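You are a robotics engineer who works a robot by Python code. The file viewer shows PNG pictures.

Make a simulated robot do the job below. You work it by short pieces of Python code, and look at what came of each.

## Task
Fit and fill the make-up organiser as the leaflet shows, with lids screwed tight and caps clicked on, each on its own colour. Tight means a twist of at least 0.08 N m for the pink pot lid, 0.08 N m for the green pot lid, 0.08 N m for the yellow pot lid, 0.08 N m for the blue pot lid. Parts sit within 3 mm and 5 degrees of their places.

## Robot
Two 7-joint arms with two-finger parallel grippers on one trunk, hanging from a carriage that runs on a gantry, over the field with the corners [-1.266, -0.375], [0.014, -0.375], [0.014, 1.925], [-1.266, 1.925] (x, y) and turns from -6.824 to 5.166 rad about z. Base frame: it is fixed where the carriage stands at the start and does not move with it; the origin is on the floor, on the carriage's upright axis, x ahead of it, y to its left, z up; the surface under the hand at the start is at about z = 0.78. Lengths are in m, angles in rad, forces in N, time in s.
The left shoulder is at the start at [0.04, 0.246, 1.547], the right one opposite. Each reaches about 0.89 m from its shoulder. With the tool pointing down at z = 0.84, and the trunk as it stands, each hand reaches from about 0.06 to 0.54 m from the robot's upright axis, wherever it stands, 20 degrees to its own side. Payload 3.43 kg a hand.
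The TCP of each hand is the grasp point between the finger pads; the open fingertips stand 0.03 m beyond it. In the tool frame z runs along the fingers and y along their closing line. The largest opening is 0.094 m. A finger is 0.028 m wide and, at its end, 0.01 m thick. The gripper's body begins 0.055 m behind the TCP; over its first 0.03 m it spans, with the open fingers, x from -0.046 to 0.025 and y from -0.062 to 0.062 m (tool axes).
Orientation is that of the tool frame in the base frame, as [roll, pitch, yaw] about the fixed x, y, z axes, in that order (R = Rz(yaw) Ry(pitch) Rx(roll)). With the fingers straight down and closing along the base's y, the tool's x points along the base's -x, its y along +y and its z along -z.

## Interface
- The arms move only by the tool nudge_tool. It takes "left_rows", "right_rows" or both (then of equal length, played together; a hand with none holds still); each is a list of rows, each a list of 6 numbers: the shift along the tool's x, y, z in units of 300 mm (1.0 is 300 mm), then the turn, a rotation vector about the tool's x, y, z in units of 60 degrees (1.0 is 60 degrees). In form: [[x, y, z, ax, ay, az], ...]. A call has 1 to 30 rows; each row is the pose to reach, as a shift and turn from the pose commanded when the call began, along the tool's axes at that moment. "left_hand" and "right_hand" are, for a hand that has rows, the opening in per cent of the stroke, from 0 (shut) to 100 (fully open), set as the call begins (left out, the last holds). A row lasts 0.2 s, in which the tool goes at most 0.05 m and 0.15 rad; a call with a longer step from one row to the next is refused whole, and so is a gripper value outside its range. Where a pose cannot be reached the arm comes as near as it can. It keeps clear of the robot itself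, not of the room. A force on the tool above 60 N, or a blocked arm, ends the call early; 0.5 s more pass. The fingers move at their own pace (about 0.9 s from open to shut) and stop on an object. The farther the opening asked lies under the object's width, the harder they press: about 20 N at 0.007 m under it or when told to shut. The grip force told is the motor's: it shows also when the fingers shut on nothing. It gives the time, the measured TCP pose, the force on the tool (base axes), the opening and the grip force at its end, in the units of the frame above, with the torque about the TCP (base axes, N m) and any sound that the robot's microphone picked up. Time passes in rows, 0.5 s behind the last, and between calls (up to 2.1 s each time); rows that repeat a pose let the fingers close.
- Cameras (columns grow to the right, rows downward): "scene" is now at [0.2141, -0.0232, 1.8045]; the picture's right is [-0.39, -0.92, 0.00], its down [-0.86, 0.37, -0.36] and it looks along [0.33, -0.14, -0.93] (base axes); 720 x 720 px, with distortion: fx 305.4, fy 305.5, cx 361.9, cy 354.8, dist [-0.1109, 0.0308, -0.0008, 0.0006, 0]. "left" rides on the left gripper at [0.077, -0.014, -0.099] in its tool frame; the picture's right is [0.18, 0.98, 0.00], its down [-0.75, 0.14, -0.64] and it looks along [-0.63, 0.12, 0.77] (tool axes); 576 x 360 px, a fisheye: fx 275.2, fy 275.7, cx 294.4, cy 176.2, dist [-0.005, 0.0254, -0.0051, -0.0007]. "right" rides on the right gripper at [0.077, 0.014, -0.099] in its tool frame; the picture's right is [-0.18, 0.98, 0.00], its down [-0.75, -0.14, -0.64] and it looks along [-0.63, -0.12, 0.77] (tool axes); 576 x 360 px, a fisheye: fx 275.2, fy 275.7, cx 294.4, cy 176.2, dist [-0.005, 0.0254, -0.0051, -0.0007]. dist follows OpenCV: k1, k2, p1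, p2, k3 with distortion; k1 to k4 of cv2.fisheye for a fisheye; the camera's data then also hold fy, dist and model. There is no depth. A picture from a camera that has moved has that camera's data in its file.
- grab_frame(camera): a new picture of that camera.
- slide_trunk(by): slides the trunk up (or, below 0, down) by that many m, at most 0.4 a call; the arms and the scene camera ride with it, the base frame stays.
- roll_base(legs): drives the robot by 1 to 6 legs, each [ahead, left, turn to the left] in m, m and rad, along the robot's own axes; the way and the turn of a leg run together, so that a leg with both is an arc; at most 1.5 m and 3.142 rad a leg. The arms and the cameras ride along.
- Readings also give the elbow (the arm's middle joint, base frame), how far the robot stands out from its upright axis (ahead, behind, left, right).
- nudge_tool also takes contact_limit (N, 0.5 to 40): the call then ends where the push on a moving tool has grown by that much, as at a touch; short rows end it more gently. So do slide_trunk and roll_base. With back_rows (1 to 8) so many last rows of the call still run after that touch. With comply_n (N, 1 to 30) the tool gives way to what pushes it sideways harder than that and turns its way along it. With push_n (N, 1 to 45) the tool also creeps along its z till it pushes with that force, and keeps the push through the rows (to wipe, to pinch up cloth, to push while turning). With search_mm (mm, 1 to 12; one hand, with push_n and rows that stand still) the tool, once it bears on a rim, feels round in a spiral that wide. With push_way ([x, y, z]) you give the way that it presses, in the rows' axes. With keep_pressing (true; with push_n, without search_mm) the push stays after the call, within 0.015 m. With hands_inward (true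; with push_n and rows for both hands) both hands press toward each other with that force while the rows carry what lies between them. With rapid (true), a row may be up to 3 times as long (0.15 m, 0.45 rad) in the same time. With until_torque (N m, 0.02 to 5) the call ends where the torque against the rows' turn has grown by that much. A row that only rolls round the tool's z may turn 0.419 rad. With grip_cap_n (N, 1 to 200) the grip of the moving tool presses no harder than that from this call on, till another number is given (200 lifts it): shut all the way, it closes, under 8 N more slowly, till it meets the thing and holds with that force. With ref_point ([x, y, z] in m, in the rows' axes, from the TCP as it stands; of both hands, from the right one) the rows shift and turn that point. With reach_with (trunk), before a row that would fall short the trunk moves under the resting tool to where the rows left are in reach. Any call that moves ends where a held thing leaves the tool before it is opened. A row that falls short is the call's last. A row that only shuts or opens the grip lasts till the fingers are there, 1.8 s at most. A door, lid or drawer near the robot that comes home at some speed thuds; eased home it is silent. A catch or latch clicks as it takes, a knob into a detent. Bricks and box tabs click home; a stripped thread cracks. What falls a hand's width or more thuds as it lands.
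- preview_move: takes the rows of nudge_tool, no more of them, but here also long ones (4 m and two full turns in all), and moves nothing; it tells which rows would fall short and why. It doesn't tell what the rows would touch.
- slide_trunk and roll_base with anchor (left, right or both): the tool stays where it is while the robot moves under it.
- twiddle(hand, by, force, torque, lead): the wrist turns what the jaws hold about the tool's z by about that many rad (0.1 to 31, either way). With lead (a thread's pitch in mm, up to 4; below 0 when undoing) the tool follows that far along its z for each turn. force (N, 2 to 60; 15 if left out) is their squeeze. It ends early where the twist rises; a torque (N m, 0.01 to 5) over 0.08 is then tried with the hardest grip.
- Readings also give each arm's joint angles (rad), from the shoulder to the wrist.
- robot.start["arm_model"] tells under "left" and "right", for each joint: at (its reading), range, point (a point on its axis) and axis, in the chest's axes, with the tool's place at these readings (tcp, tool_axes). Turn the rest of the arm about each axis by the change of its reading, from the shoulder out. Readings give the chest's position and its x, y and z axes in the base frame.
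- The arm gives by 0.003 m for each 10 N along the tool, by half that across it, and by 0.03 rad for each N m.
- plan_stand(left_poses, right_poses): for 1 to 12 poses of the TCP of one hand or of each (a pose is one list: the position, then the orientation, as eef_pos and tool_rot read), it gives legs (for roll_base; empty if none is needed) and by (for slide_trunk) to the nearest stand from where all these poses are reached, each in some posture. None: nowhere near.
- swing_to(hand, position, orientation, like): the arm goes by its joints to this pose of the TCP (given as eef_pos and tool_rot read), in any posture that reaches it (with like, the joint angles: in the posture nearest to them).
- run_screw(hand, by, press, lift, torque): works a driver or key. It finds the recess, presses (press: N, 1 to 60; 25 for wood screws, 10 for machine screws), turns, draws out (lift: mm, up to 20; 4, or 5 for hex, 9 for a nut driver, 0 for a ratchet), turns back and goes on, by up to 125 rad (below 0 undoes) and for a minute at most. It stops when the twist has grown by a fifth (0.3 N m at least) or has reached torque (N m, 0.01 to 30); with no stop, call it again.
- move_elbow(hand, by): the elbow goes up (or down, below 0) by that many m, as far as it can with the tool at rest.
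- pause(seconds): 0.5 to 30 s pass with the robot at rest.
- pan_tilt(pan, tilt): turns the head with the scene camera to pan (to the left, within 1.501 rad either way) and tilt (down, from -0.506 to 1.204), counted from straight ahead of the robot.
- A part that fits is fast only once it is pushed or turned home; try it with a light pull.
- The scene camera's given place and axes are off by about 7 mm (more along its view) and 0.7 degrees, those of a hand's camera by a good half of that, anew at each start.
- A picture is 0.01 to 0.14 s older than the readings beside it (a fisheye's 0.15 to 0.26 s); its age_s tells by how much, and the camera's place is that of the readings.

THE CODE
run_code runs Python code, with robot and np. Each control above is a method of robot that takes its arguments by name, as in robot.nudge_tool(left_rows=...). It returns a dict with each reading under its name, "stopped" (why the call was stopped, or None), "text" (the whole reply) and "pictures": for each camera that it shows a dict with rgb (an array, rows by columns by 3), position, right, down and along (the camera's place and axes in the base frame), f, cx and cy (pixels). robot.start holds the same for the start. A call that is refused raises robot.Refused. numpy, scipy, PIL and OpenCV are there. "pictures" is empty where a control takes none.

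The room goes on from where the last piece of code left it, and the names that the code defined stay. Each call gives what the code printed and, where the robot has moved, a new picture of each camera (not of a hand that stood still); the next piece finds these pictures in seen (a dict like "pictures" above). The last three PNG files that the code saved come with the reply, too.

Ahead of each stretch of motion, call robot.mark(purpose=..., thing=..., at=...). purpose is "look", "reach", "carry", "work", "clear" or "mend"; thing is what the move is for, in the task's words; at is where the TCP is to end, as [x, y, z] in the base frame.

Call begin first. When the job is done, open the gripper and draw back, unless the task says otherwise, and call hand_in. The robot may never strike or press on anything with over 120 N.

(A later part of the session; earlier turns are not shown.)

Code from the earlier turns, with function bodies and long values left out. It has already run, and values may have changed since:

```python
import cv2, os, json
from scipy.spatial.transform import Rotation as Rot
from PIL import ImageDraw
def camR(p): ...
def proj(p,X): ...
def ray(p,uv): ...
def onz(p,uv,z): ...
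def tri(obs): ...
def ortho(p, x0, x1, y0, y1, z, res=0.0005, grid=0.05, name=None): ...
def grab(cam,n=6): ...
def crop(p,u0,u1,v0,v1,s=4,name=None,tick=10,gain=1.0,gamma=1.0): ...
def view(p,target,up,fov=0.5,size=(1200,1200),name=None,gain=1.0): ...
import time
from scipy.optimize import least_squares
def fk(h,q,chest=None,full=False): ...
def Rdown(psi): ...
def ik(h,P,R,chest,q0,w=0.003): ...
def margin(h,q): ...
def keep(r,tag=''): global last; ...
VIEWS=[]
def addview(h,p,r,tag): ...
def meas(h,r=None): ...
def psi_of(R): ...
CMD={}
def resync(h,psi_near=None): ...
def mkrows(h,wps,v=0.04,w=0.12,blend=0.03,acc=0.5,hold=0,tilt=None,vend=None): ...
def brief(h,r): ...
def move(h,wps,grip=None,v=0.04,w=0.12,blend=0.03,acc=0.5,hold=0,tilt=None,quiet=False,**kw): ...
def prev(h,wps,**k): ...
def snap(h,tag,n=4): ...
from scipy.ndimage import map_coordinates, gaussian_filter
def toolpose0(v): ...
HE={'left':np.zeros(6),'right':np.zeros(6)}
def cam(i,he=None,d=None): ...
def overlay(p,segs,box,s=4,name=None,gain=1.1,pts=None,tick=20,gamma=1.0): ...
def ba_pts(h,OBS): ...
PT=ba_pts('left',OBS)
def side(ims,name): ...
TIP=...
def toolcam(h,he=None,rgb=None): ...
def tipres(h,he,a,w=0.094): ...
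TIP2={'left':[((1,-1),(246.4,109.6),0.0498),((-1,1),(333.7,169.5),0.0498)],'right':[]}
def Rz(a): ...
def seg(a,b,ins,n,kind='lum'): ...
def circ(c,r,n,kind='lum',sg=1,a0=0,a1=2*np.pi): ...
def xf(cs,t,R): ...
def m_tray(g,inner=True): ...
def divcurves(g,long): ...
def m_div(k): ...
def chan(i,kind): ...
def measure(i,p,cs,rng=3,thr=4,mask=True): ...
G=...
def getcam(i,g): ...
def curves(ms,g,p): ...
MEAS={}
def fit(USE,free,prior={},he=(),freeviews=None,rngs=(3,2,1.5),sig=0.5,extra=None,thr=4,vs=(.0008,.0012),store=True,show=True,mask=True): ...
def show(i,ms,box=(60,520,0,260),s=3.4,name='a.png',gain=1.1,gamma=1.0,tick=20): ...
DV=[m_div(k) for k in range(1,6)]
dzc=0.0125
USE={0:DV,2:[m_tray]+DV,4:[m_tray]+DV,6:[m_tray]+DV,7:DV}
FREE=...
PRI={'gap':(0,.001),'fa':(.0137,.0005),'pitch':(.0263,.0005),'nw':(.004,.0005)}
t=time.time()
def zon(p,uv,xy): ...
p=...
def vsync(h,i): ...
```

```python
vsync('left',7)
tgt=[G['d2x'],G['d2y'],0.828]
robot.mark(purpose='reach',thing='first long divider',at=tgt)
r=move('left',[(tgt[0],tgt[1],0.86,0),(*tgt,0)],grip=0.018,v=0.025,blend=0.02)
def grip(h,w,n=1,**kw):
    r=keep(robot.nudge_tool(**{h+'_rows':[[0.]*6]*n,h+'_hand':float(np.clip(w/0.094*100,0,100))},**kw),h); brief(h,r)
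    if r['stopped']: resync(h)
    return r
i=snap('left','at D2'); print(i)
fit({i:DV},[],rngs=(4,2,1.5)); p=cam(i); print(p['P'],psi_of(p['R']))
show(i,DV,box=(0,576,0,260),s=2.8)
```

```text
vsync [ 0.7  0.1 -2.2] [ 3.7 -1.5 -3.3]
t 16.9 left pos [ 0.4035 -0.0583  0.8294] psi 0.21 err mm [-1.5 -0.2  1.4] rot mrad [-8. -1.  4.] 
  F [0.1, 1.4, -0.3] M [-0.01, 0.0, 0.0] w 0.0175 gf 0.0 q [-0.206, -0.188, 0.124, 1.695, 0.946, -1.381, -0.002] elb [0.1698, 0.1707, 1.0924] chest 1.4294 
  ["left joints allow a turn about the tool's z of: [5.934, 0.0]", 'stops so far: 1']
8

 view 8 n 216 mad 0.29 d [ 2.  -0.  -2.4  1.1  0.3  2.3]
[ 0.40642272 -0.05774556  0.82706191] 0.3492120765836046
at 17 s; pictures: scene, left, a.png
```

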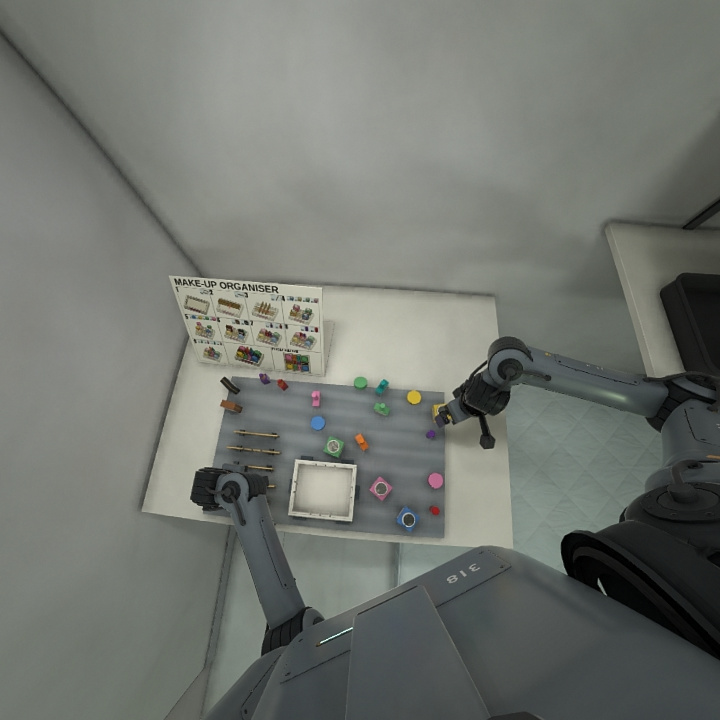

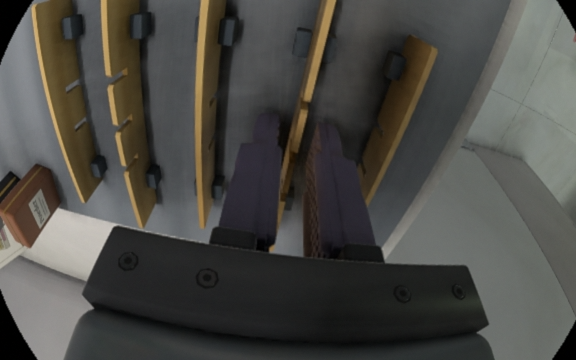

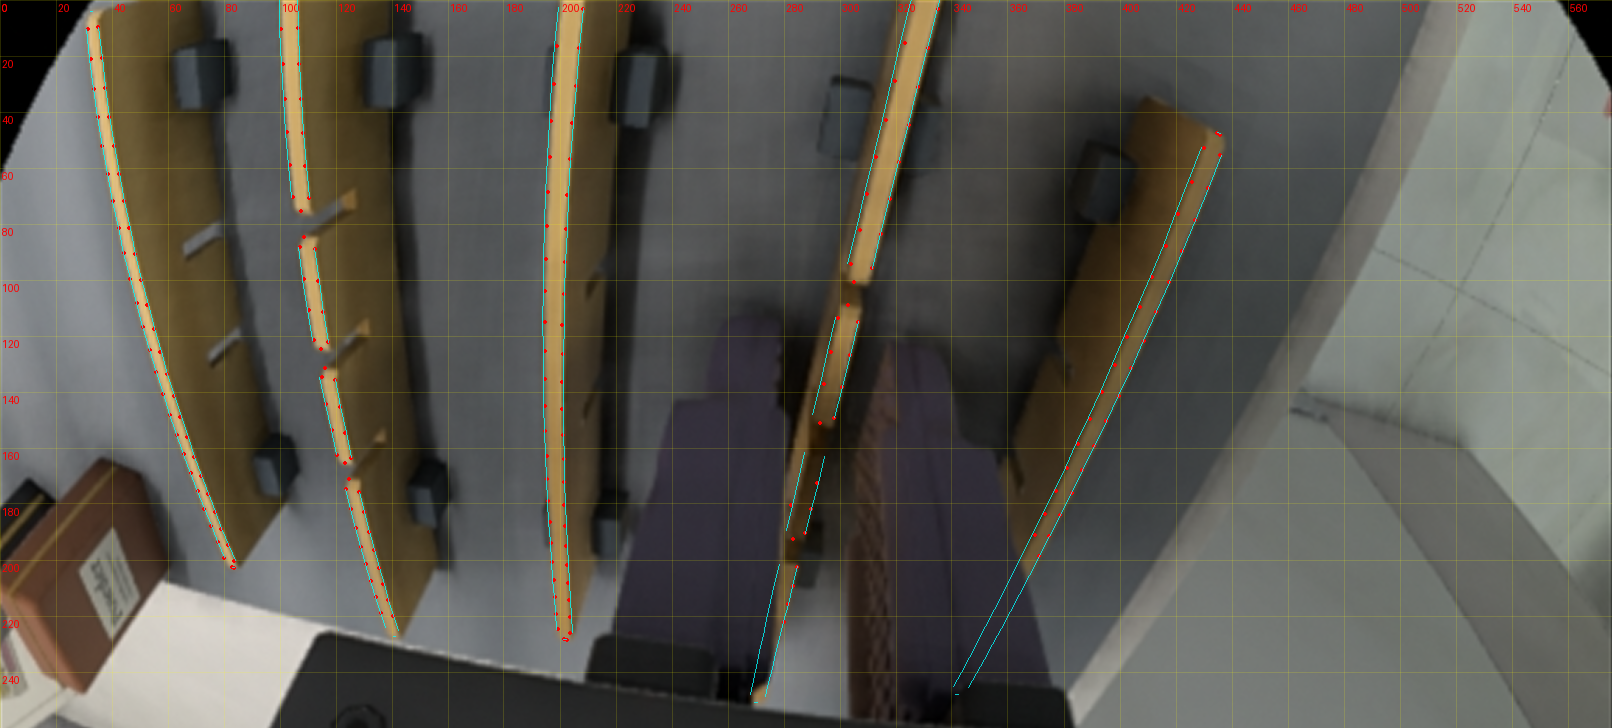

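```python
r=grip('left',0.0)
if 0.0005<r['left_grip_width']<0.005:
    sy=G['ty']+0.0131
    robot.mark(purpose='carry',thing='first long divider',at=[G['tx'],sy,0.831])
    x0,y0=CMD['left']['P'][:2]
    r=move('left',[(x0,y0,0.885,0),(G['tx']+0.0,sy,0.885,0),(G['tx']+0.0,sy,0.866,0)],v=0.035,blend=0.02)
    i=snap('left','hover L1'); print(i)
    show(i,[m_tray],box=(0,576,0,260),s=2.8)
```

```text
t 17.9 left pos [ 0.4036 -0.0581  0.8294] psi 0.21 err mm [-1.4 -0.   1.4] rot mrad [-8. -1.  4.] 
  F [0.7, 0.7, -0.2] M [0.0, 0.01, 0.0] w 0.0025 gf 20.3 q [-0.208, -0.188, 0.124, 1.695, 0.946, -1.381, -0.002] elb [0.1698, 0.1707, 1.0924] chest 1.4294 
  ["left joints allow a turn about the tool's z of: [5.934, 0.0]", 'stops so far: 1']
t 20.4 left pos [ 0.1944 -0.0507  0.8677] psi 0.32 err mm [ 0.2 -1.1  1.7] rot mrad [-6. -0.  6.] 
  F [0.6, 0.0, 0.2] M [0.04, 0.0, 0.02] w 0.0027 gf 19.9 q [-0.295, 0.251, -0.878, 1.925, 1.203, -1.491, 0.799] elb [0.258, 0.2637, 1.0984] chest 1.4272 
  ["left joints allow a turn about the tool's z of: [5.934, -2.443]", 'stops so far: 1']
9
at 20 s; pictures: scene, left, a.png
```

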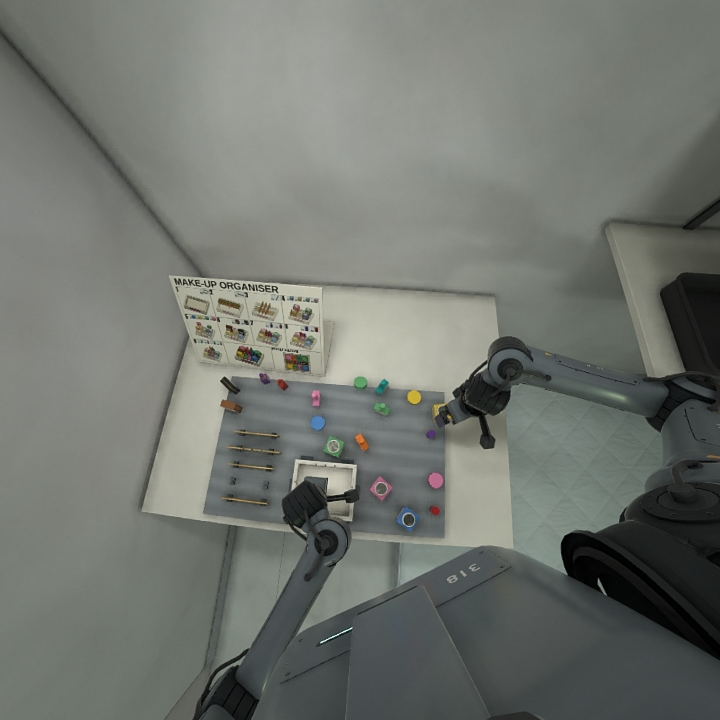

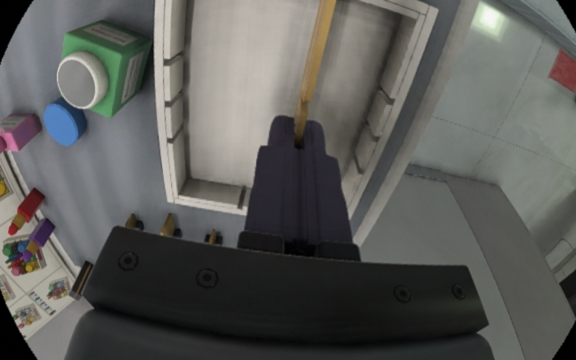

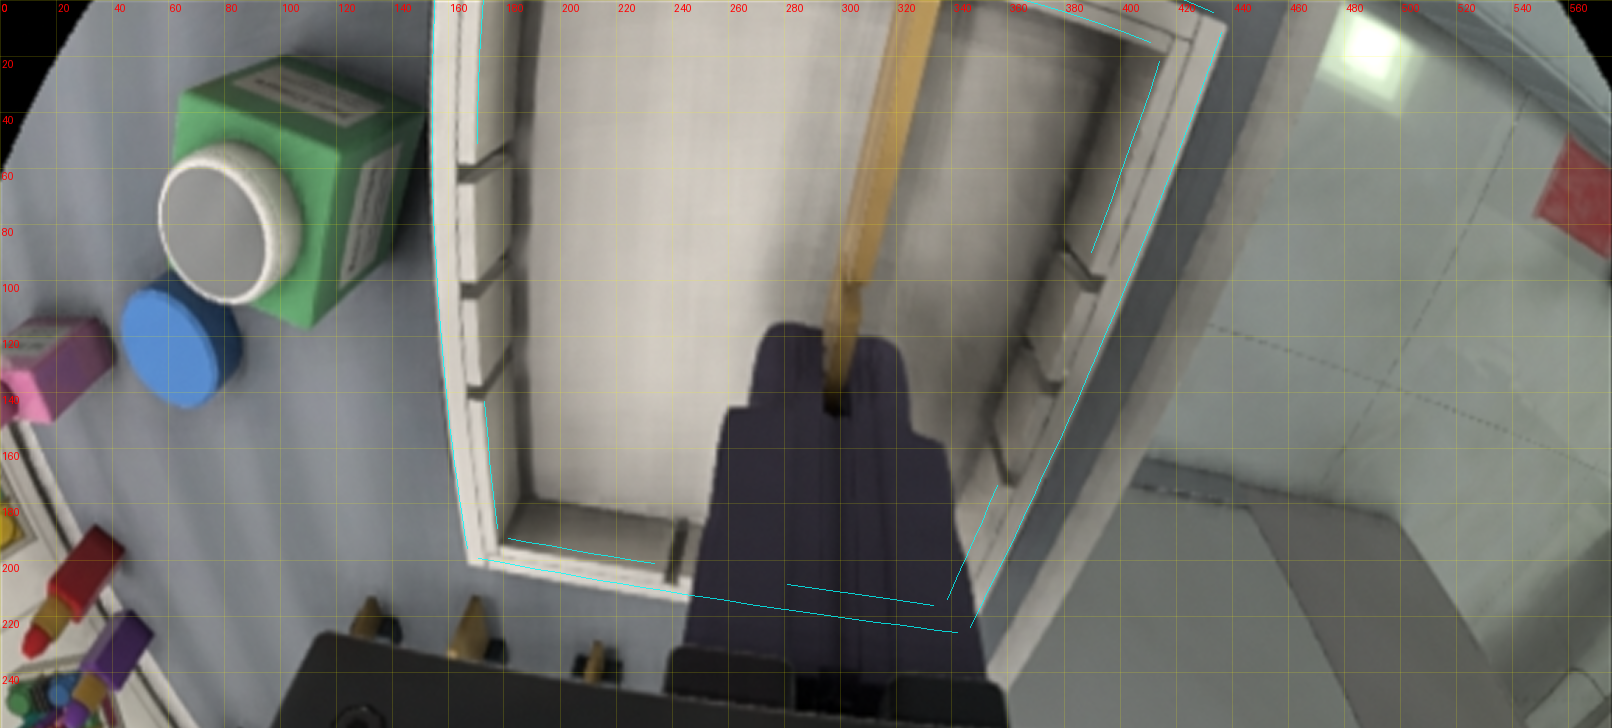

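```python
RB=(1,0,-1)
G.update(hx=0.0014,hz=0.015,hy=0.0,ha=0.0,hp=0.0,H=0.0275)
def m_heldL(g):
    cs=[seg([.032,.0015,0],[.068,.0015,0],[0,-1,0],14,RB),seg([.024,-.0015,g['H']],[.064,-.0015,g['H']],[0,1,0],14,RB),
        seg([.0262+.002,-.0006,0],[.0262+.002,.0006,0],[1,0,0],3,'wood')]
    return xf(cs,[g['hx'],g['hy'],g['hz']],Rz(g['ha'])@Rot.from_euler('y',g['hp']).as_matrix())
def m_slots(g):
    cs=[]; w=g['sw']/2
    for s in (1,-1):
        for k in (-1,0,1):
            for u in (1,-1): cs.append(seg([k*g['pitch']+u*w,s*(g['by']+.0012),0],[k*g['pitch']+u*w,s*(g['by']+.0028),0],[u,0,0],2))
        for k in (-.5,.5):
            for u in (1,-1): cs.append(seg([s*(g['bx']+.0012),k*g['pitch']+u*w,0],[s*(g['bx']+.0028),k*g['pitch']+u*w,0],[0,u,0],2))
    return xf(cs,[g['tx'],g['ty'],g['tz']],Rz(g['ta']))
G['sw']=0.004
fit({9:[m_tray]},[],rngs=(5,3,1.5))
USE={0:DV,2:[m_tray]+DV,4:[m_tray,m_slots]+DV,6:[m_tray,m_slots]+DV,7:DV,8:DV,9:[m_tray,m_slots,('tool',m_heldL)]}
PRI.update(hz=(0.015,0.0007),H=(0.0275,0.0005),hx=(0.0014,0.002))
g=fit(USE,FREE+['hx','hz','H','sw'],PRI,he=('left',),rngs=(2,1.5))
show(9,USE[9],box=(130,460,0,240),s=4.8)
p=cam(9); print(p['P'],psi_of(p['R']),p['R'][:,2])
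```

```text
view 9 n 95 mad 0.20 d [-1.2 -0.1 -1.4  0.7  1.2  0.2]
tx 194.22(0.47) ty -62.82(0.35) tz 815.54(0.84) ta 0.46(1.40) ax 84.99(0.21) ay 71.89(0.17) bx 75.03(0.19) by 61.98(0.16) pitch 26.15(0.08) nw 4.41(0.18) th 3.33(0.04) Ll 155.67(0.48) Ls 129.96(0.37) dz 813.87(0.84) fa 13.49(0.10) gap 1.22(0.38) d1x 404.28(0.66) d1y -12.18(0.43) d1a 2.07(1.87) d2x 404.10(0.65) d2y -57.55(0.39) d2a 1.64(1.52) d3x 404.31(0.68) d3y -102.73(0.38) d3a 2.50(1.65) d4x 404.15(0.65) d4y -148.04(0.40) d4a 1.52(1.54) d5x 404.71(0.70) d5y -193.25(0.44) d5a 1.43(1.81) hx 2.22(0.31) hz 13.91(0.54) H 27.35(0.44) sw 4.12(0.11) heleft0 -3.47(0.38) heleft1 1.30(0.17) heleft2 11.05(0.55) heleft3 4.19(0.93) heleft4 4.26(1.04) heleft5 -8.66(1.10)
 view 0 n 256 mad 0.16 d [-0.3  0.5  1.6  0.3  0.2  0.3]
 view 2 n 322 mad 0.22 d [ 0.8 -0.2  0.1 -0.1 -0.  -1. ]
 view 4 n 301 mad 0.12 d [ 1.1  0.7 -0.2 -0.4  0.6 -1.7]
 view 6 n 220 mad 0.12 d [-0.2 -1.4  0.2 -1.1 -0.7 -0.4]
 view 7 n 238 mad 0.10 d [-1.7  0.1  0.1 -0.3  0.7 -0.6]
 view 8 n 214 mad 0.14 d [ 1.3  0.6 -0.9  0.1  0.2  1.9]
 view 9 n 154 mad 0.10 d [-0.9 -0.3 -0.8  0.5  0.4 -0.2]
[ 0.19354347 -0.05006493  0.86681001] 0.2788193872216878 [-7.62767502e-04 -4.64092597e-03 -9.99988940e-01]
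at 20 s; pictures: a.png
```

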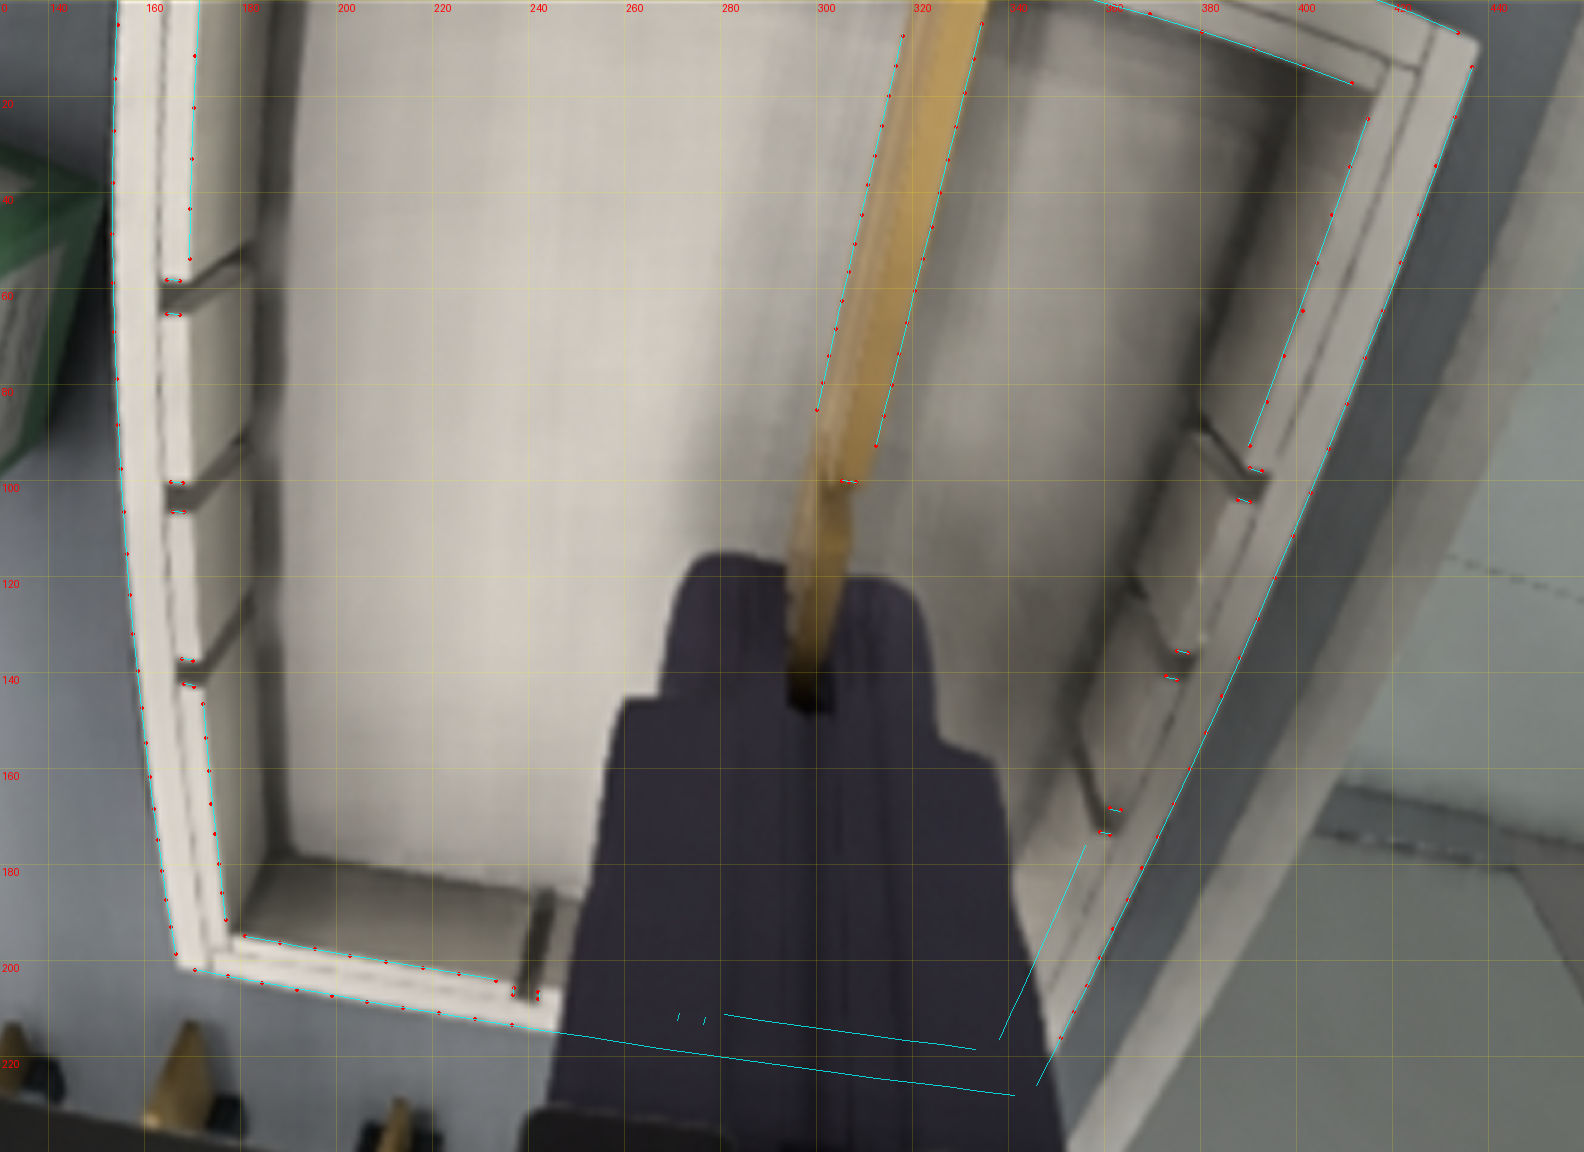

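```python
vsync('left',9)
G['hx']=0.0019
sy=G['ty']+G['pitch']/2
r=move('left',[(G['tx']+G['hx'],sy,G['tz']+0.0418+0.003,0.03)],v=0.01)
def locate(h,ms,tag='',rngs=(5,3,1.5),free=[],prior={},n=3,**k):
    i=snap(h,tag,n); fit({i:ms},free,prior,rngs=rngs,vs=(.0015,.0015),**k); p=cam(i)
    print(' ->',i,np.round(p['P'],4),'psi %.2f'%psi_of(p['R']),'z axis',np.round(p['R'][:,2]*1e3,1),'vs cmd',np.round((p['P']-CMD[h]['P'])*1e3,2)); return i
i=locate('left',[m_tray,m_slots])
p=cam(i)
for sx in (1,-1): print(np.round((p['P']+p['R']@[G['hx']+sx*.078,0,.0418]-[G['tx']-sx*.078,sy,G['tz']])*1e3,2))
```

```text
vsync [-0.7 -0.5  0.8] [-4.6  0.8  4.9]
t 21.1 left pos [ 0.1974 -0.0492  0.862 ] psi -0.38 err mm [1.3 0.5 1.7] rot mrad [ 6.  2. -7.] 
  F [-0.5, -0.1, -0.2] M [-0.01, 0.02, 0.01] w 0.0027 gf 19.8 q [-0.319, 0.222, -0.831, 1.908, 1.171, -1.475, 0.768] elb [0.2501, 0.2682, 1.1013] chest 1.4272 
  ["left joints allow a turn about the tool's z of: [6.109, -2.618]", 'stops so far: 1']

 view 10 n 119 mad 0.13 d [-1.5 -1.6  0.7 -2.3 -1.2  4.5]
 -> 10 [ 0.196  -0.0501  0.8627] psi 0.04 z axis [   -1.4     2.  -1000. ] vs cmd [-0.1  -0.35  2.38]
[-0.16 -0.33  5.49]
[-0.16 -0.21  5.27]
at 21 s; pictures: scene, left
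```

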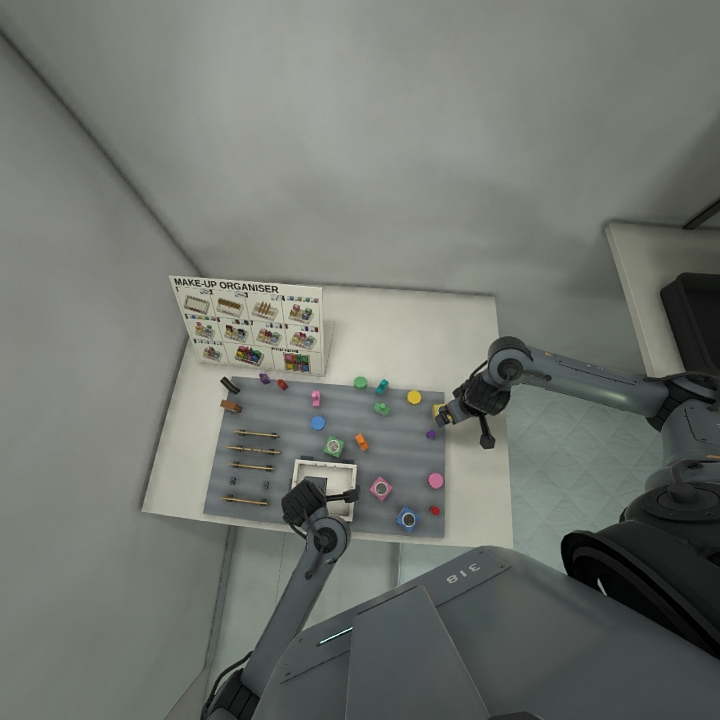

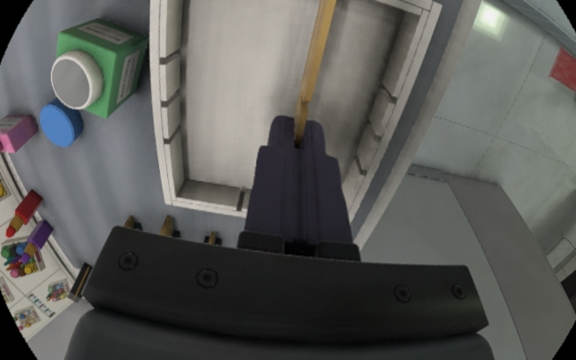

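```python
fit({10:[m_tray,m_slots]},[],rngs=(1.5,),vs=(.003,.006)); p=cam(10)
E=[(p['P']+p['R']@[G['hx']+sx*.078,0,.0418]-[G['tx']-sx*.078,sy,G['tz']]) for sx in (1,-1)]
print(np.round(np.array(E)*1e3,2),psi_of(p['R']))
def curtilt(h): c=CMD[h]; return Rot.from_matrix(c['R']@Rdown(c['psi']).T).as_rotvec()
def rel(h,d,dpsi=0,**k):
    c=CMD[h]; D=np.atleast_2d(d); k.setdefault('tilt',curtilt(h))
    return move(h,[(*(c['P']+x),c['psi']+dpsi) for x in D],**k)
e=np.mean(E,0)
if np.abs(np.array(E)[:,:2]).max()<0.0006:
    robot.mark(purpose='work',thing='first long divider into its slots',at=[G['tx']+G['hx'],sy,0.831])
    r=rel('left',[[-e[0],-e[1],-0.003],[-e[0],-e[1],-e[2]-0.0285]],v=0.005,blend=0.001,contact_limit=6)
    i=locate('left',[m_tray,m_slots])
```

```text
view 10 n 119 mad 0.10 d [-1.6 -1.3  0.6 -5.2 -1.2  5. ]
[[-0.21 -0.25  5.44]
 [-0.21 -0.05  5.23]] 0.07189071461739216
t 22.7 left pos [ 0.1963 -0.0497  0.8479] psi -0.26 err mm [-0.  -0.1 21.4] rot mrad [ 3. -2. -5.] 
  F [-0.2, -0.7, 1.1] M [0.02, 0.02, 0.02] w 0.0027 gf 20.3 q [-0.379, 0.143, -0.735, 1.868, 1.101, -1.401, 0.728] elb [0.2153, 0.268, 1.1061] chest 1.4271 
  ["left joints allow a turn about the tool's z of: [6.283, -0.873]", 'stops so far: 1', "stopped in row 6 (left hand): the force on the tool changed by as much as was asked; the commanded pose now lies on the row's line, as far along as the tool got"]

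 view 11 n 123 mad 0.09 d [ 0.8  0.1 -1.2 -0.4 -0.2  0.2]
 -> 11 [ 0.197  -0.0501  0.847 ] psi -0.21 z axis [    1.      1.9 -1000. ] vs cmd [ 0.7  -0.39 -0.86]
at 23 s; pictures: scene, left
```

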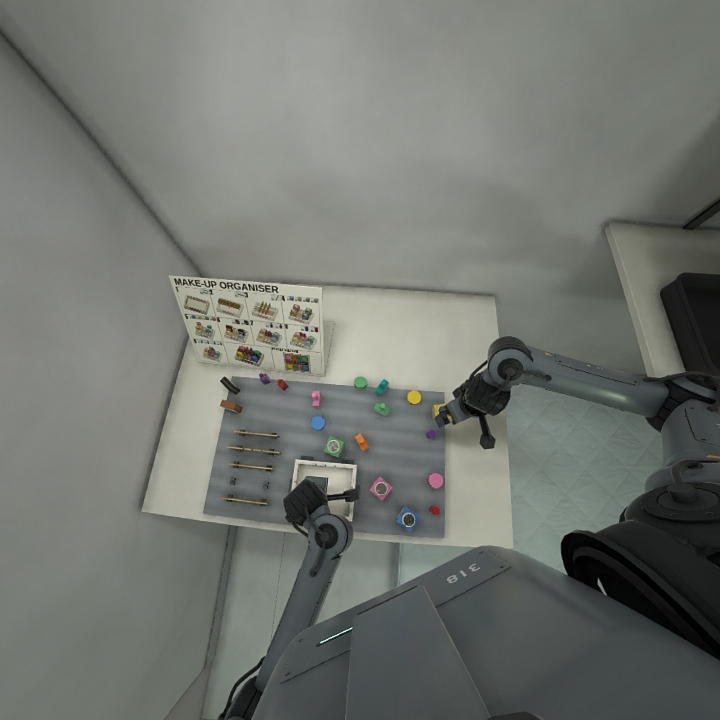

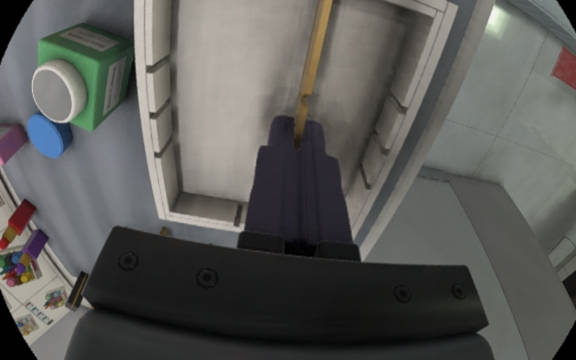

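```python
side([crop(VIEWS[k]['p'],260,360,0,160,s=7,gamma=0.8) for k in (10,11)],'a.png')
sc=grab('scene',6); crop(sc,280,370,445,535,s=12,name='b.png')
```

```text
at 23 s; pictures: a.png, b.png
```

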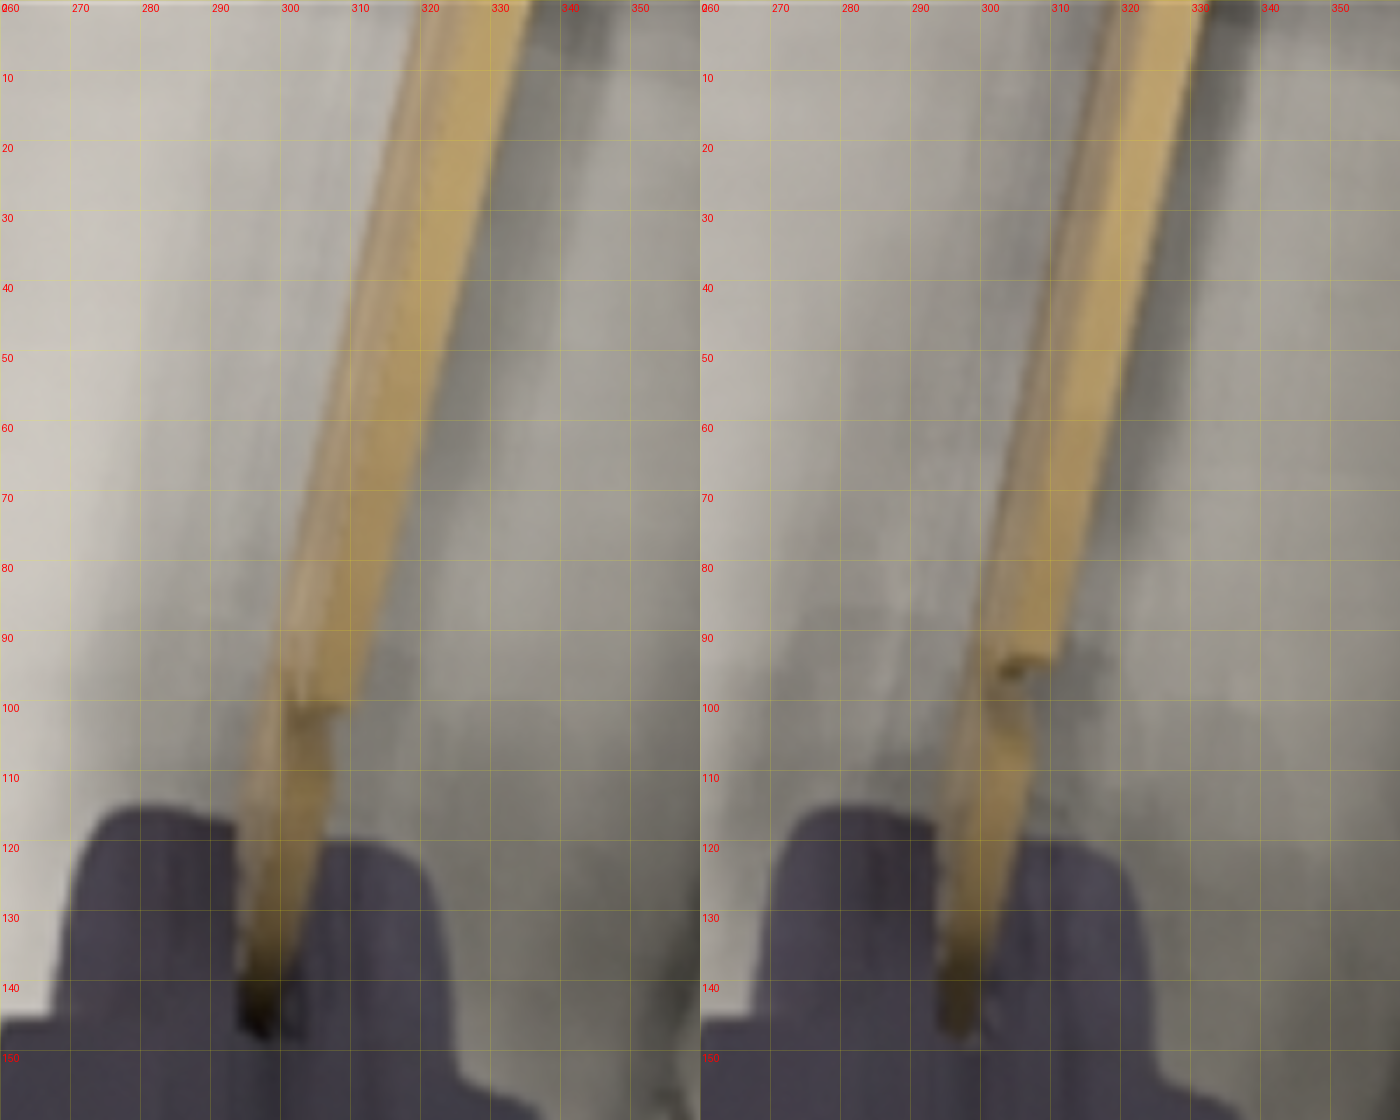

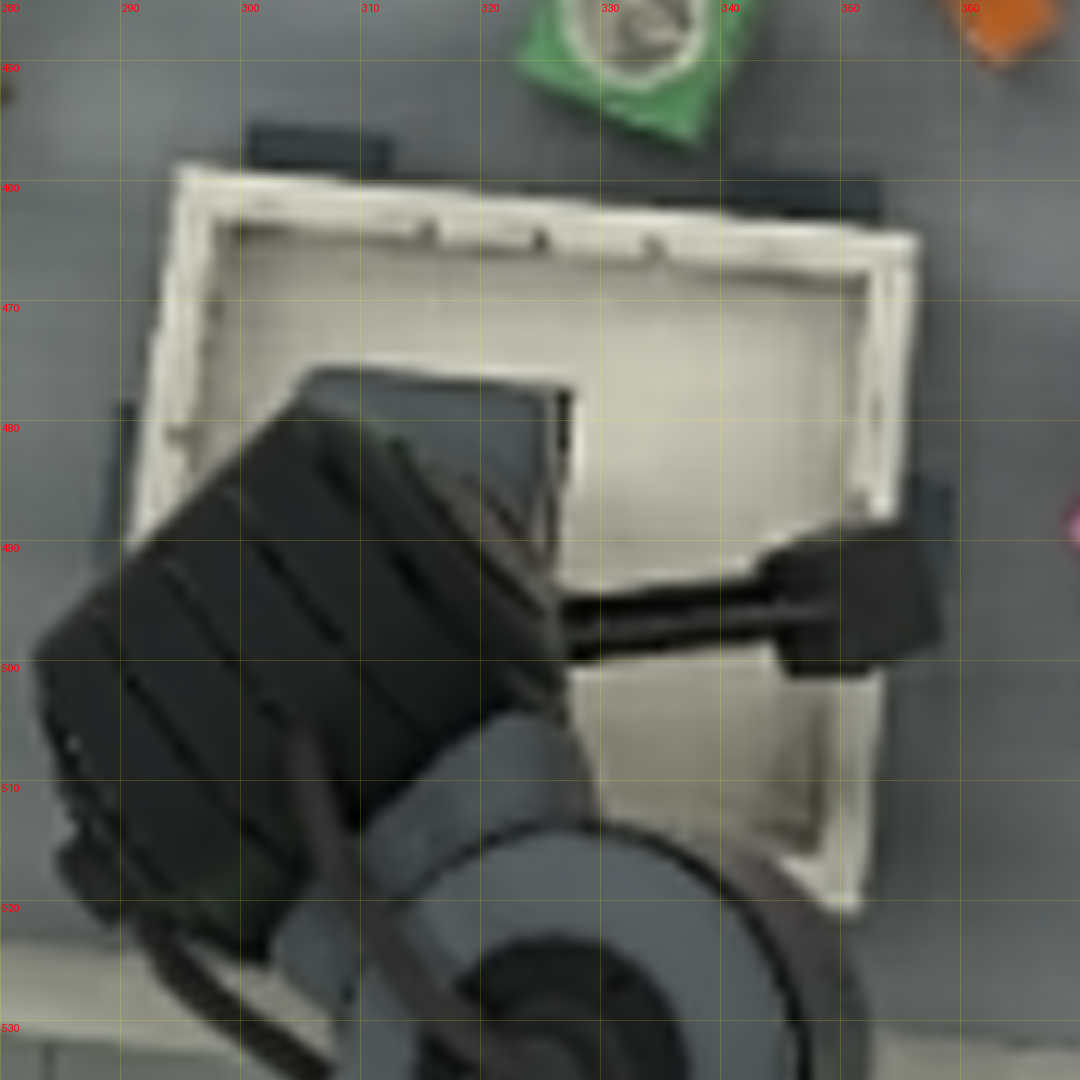

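```python
G0=dict(G)
def heldT(g): return np.array([g['hx'],g['hy'],g['hz']]),Rz(g['ha'])@Rot.from_euler('y',g['hp']).as_matrix()
def ends(i,g,L=0.078):
    p=cam(i); t,R=heldT(g)
    for sx in (1,-1):
        for z in (0,g['H']):
            X=p['P']+p['R']@(t+R@[sx*L,0,z]); print('near' if sx>0 else 'far ','top' if z==0 else 'bot',np.round((X-[g['tx'],g['ty'],g['tz']])*1e3,2))
g=fit({10:[m_tray,m_slots,('tool',m_heldL)]},['hx','hy','ha'],{},vs=(.003,.006),store=False); ends(10,g)
G.update(hp=-0.11,hx=0.003)
g=fit({11:[m_tray,m_slots,('tool',m_heldL)]},['hx','hz','hp'],{'hz':(0.0139,0.003)},vs=(.003,.006),rngs=(4,2,1.5)); ends(11,g)
show(11,[m_tray,m_slots,('tool',m_heldL)],box=(130,460,0,240),s=4.8)
```

```text
hx 2.27(0.14) hy -0.01(0.17) ha 0.81(3.37)
 view 10 n 150 mad 0.09 d [-1.6 -1.3  0.6 -5.2 -1.2  5. ]
near top [-78.54  12.91  33.33]
near bot [-78.57  12.88   5.98]
far  top [77.46 12.98 33.12]
far  bot [77.43 12.95  5.77]
hx 4.06(0.39) hz 13.62(1.46) hp -138.32(30.42)
 view 11 n 153 mad 0.08 d [ 0.8  0.2 -1.2 -1.  -0.3  0.1]
near top [-78.52  13.11   7.02]
near bot [-74.72  13.13 -20.06]
far  top [75.97 12.51 28.69]
far  bot [79.77 12.53  1.61]
at 23 s; pictures: a.png
```

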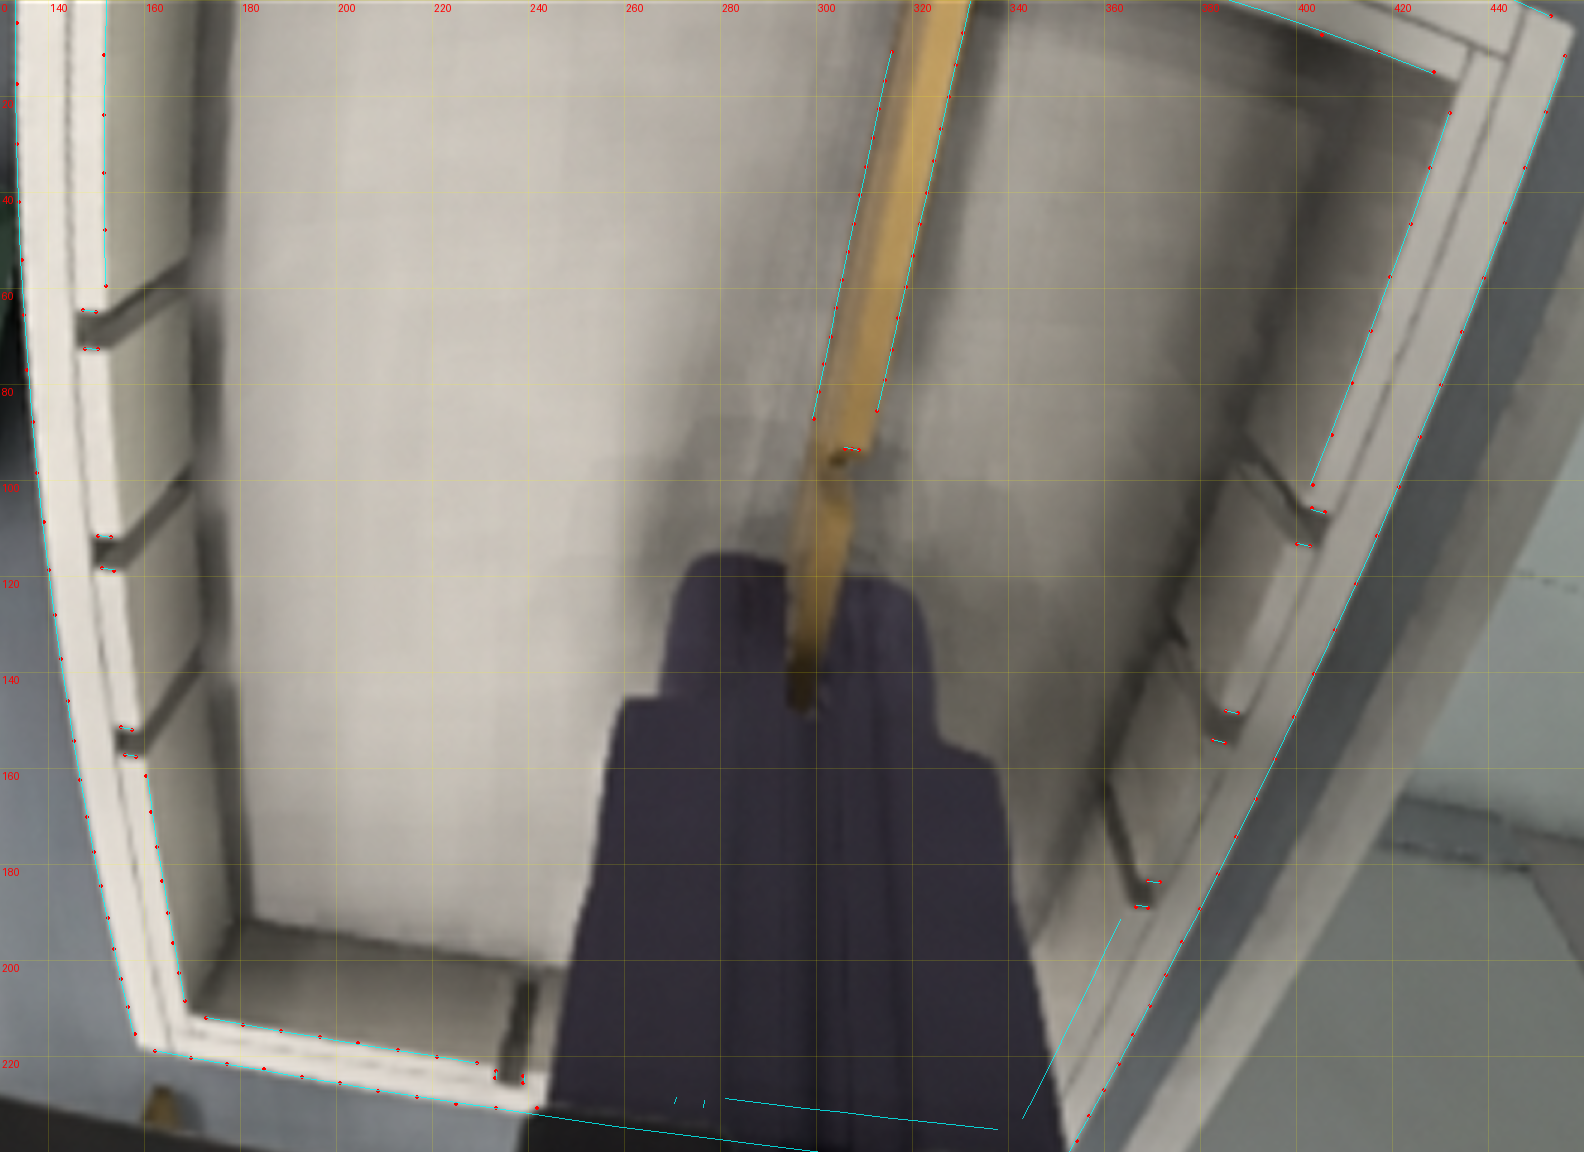

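```python
def farz(g,i=11):
    p=getcam(i,g); t,R=heldT(g); return [((p['P']+p['R']@(t+R@[-.078,0,g['H']]))[2]-g['tz'])/0.0003]
g=fit({11:[m_tray,m_slots,('tool',m_heldL)]},['hx','hz','hp'],{'hz':(0.0139,0.001)},vs=(.003,.006),rngs=(1.5,),extra=farz); ends(11,g)
vsync('left',11)
t,Rh=heldT(G); til=-G['hp']-0.03
Rt=Rot.from_rotvec([0,til,0]).as_matrix()@Rdown(0.03)
far=np.array([G['tx']+0.0778,sy,G['tz']+0.0015])
Pt=far-Rt@(t+Rh@[-.078,0,G['H']])
print(Pt,til, (Pt+Rt@(t+Rh@[.078,0,G['H']])-[G['tx'],G['ty'],G['tz']])*1e3)
robot.mark(purpose='mend',thing='first long divider',at=list(Pt))
c=CMD['left']['P']
r=move('left',[(*Pt,0.03)],v=0.003,tilt=[0,til,0])
i=locate('left',[m_tray,m_slots,('tool',m_heldL)],free=['hx','hp'],prior={'hp':(G['hp'],0.01)}); ends(i,G)
```

```text
hx 3.92(0.18) hz 14.20(0.25) hp -125.80(3.74)
 view 11 n 153 mad 0.08 d [ 0.8  0.2 -1.2 -1.  -0.2  0.1]
near top [-78.51  13.11   7.42]
near bot [-75.05  13.13 -19.71]
far  top [76.23 12.51 27.15]
far  bot [7.969e+01 1.254e+01 2.000e-02]
vsync [ 0.7 -0.3 -0.9] [-1.3  1.   0.9]
[ 0.19850349 -0.04978864  0.85579568] 0.09579548970956436 [-78.12978415  12.99365022  -3.17930006]
t 24.1 left pos [ 0.1997 -0.0484  0.8567] psi 0.26 err mm [1.2 1.4 0.9] rot mrad [-3.  3.  4.] 
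  F [0.9, -0.4, -1.2] M [0.02, 0.03, -0.02] w 0.0027 gf 20.1 q [-0.469, 0.03, -0.543, 1.922, 0.967, -1.433, 0.639] elb [0.1766, 0.2759, 1.1112] chest 1.4272 
  ["left joints allow a turn about the tool's z of: [6.283, -0.873]", 'stops so far: 1']
hx 3.90(0.14) hp -129.06(5.97)
 view 12 n 150 mad 0.17 d [-0.1 -1.2 -0.8 -1.  -4.6  0.3]
 -> 12 [ 0.1997 -0.049   0.8557] psi 0.26 z axis [ -93.8   -3.8 -995.6] vs cmd [ 1.21  0.84 -0.13]
near top [-77.68  13.42  23.62]
near bot [-76.72  13.33  -3.72]
far  top [78.22 14.18 29.09]
far  bot [79.18 14.09  1.76]
at 24 s; pictures: scene, left
```

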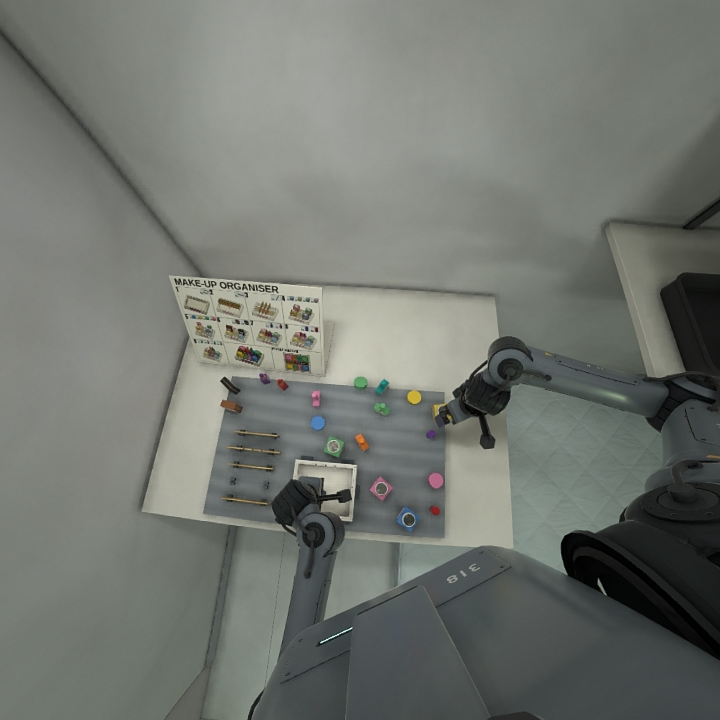

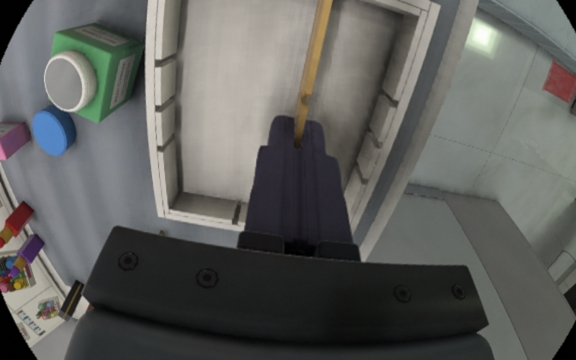

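```python
r=rel('left',[-0.0012,-0.0006,-0.0005],dpsi=-0.25,v=0.003)
i=locate('left',[m_tray,m_slots,('tool',m_heldL)],free=['hx','hp'],prior={'hp':(G['hp'],0.005)}); ends(i,G)
```

```text
t 24.5 left pos [ 0.1983 -0.0505  0.8556] psi 0.09 err mm [ 1.  -0.1  0.3] rot mrad [-5.  1.  6.] 
  F [0.8, -0.2, -0.4] M [-0.01, 0.0, -0.02] w 0.0027 gf 20.1 q [-0.466, 0.031, -0.55, 1.918, 0.969, -1.433, 0.642] elb [0.1776, 0.2766, 1.1116] chest 1.4272 
  ["left joints allow a turn about the tool's z of: [6.283, -0.873]", 'stops so far: 1']
hx 3.84(0.16) hp -129.11(4.14)
 view 13 n 153 mad 0.08 d [-0.2  0.5 -1.   0.   0.4  1.3]
 -> 13 [ 0.1986 -0.0495  0.8555] psi 0.17 z axis [ -97.9   -4.9 -995.2] vs cmd [1.33 0.86 0.2 ]
near top [-78.77  12.94  23.78]
near bot [-77.92  12.82  -3.55]
far  top [77.16 13.49 28.62]
far  bot [78.   13.37  1.28]
at 25 s; pictures: scene
```

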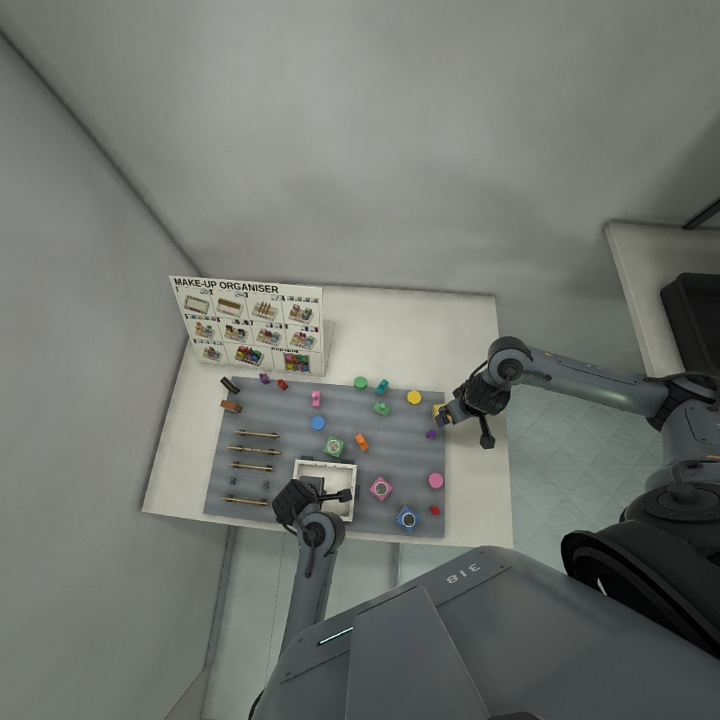

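```python
r=rel('left',[0.0,-0.0001,-0.005],dpsi=-0.12,v=0.003,contact_limit=3)
i=locate('left',[m_tray,m_slots,('tool',m_heldL)],free=['hx','hp'],prior={'hp':(G['hp'],0.02)}); ends(i,G)
```

```text
t 25.6 left pos [ 0.197  -0.0498  0.8527] psi -0.38 err mm [-0.3  0.7  2.4] rot mrad [-4.  3. -0.] 
  F [0.3, 0.0, 0.6] M [0.02, -0.01, -0.01] w 0.0027 gf 19.8 q [-0.475, 0.009, -0.527, 1.906, 0.946, -1.415, 0.627] elb [0.1681, 0.275, 1.1115] chest 1.4272 
  ["left joints allow a turn about the tool's z of: [6.283, -0.698]", 'stops so far: 1']
hx 3.91(0.15) hp -127.63(6.94)
 view 14 n 147 mad 0.08 d [ 0.3  0.1 -1.2 -0.2 -0.4 -0. ]
 -> 14 [ 0.1975 -0.0497  0.8512] psi -0.37 z axis [ -99.    -3.6 -995.1] vs cmd [0.23 0.74 0.94]
near top [-79.96  13.51  19.74]
near bot [-79.18  13.39  -7.6 ]
far  top [75.98 12.59 24.18]
far  bot [76.75 12.47 -3.16]
at 26 s; pictures: scene, left
```

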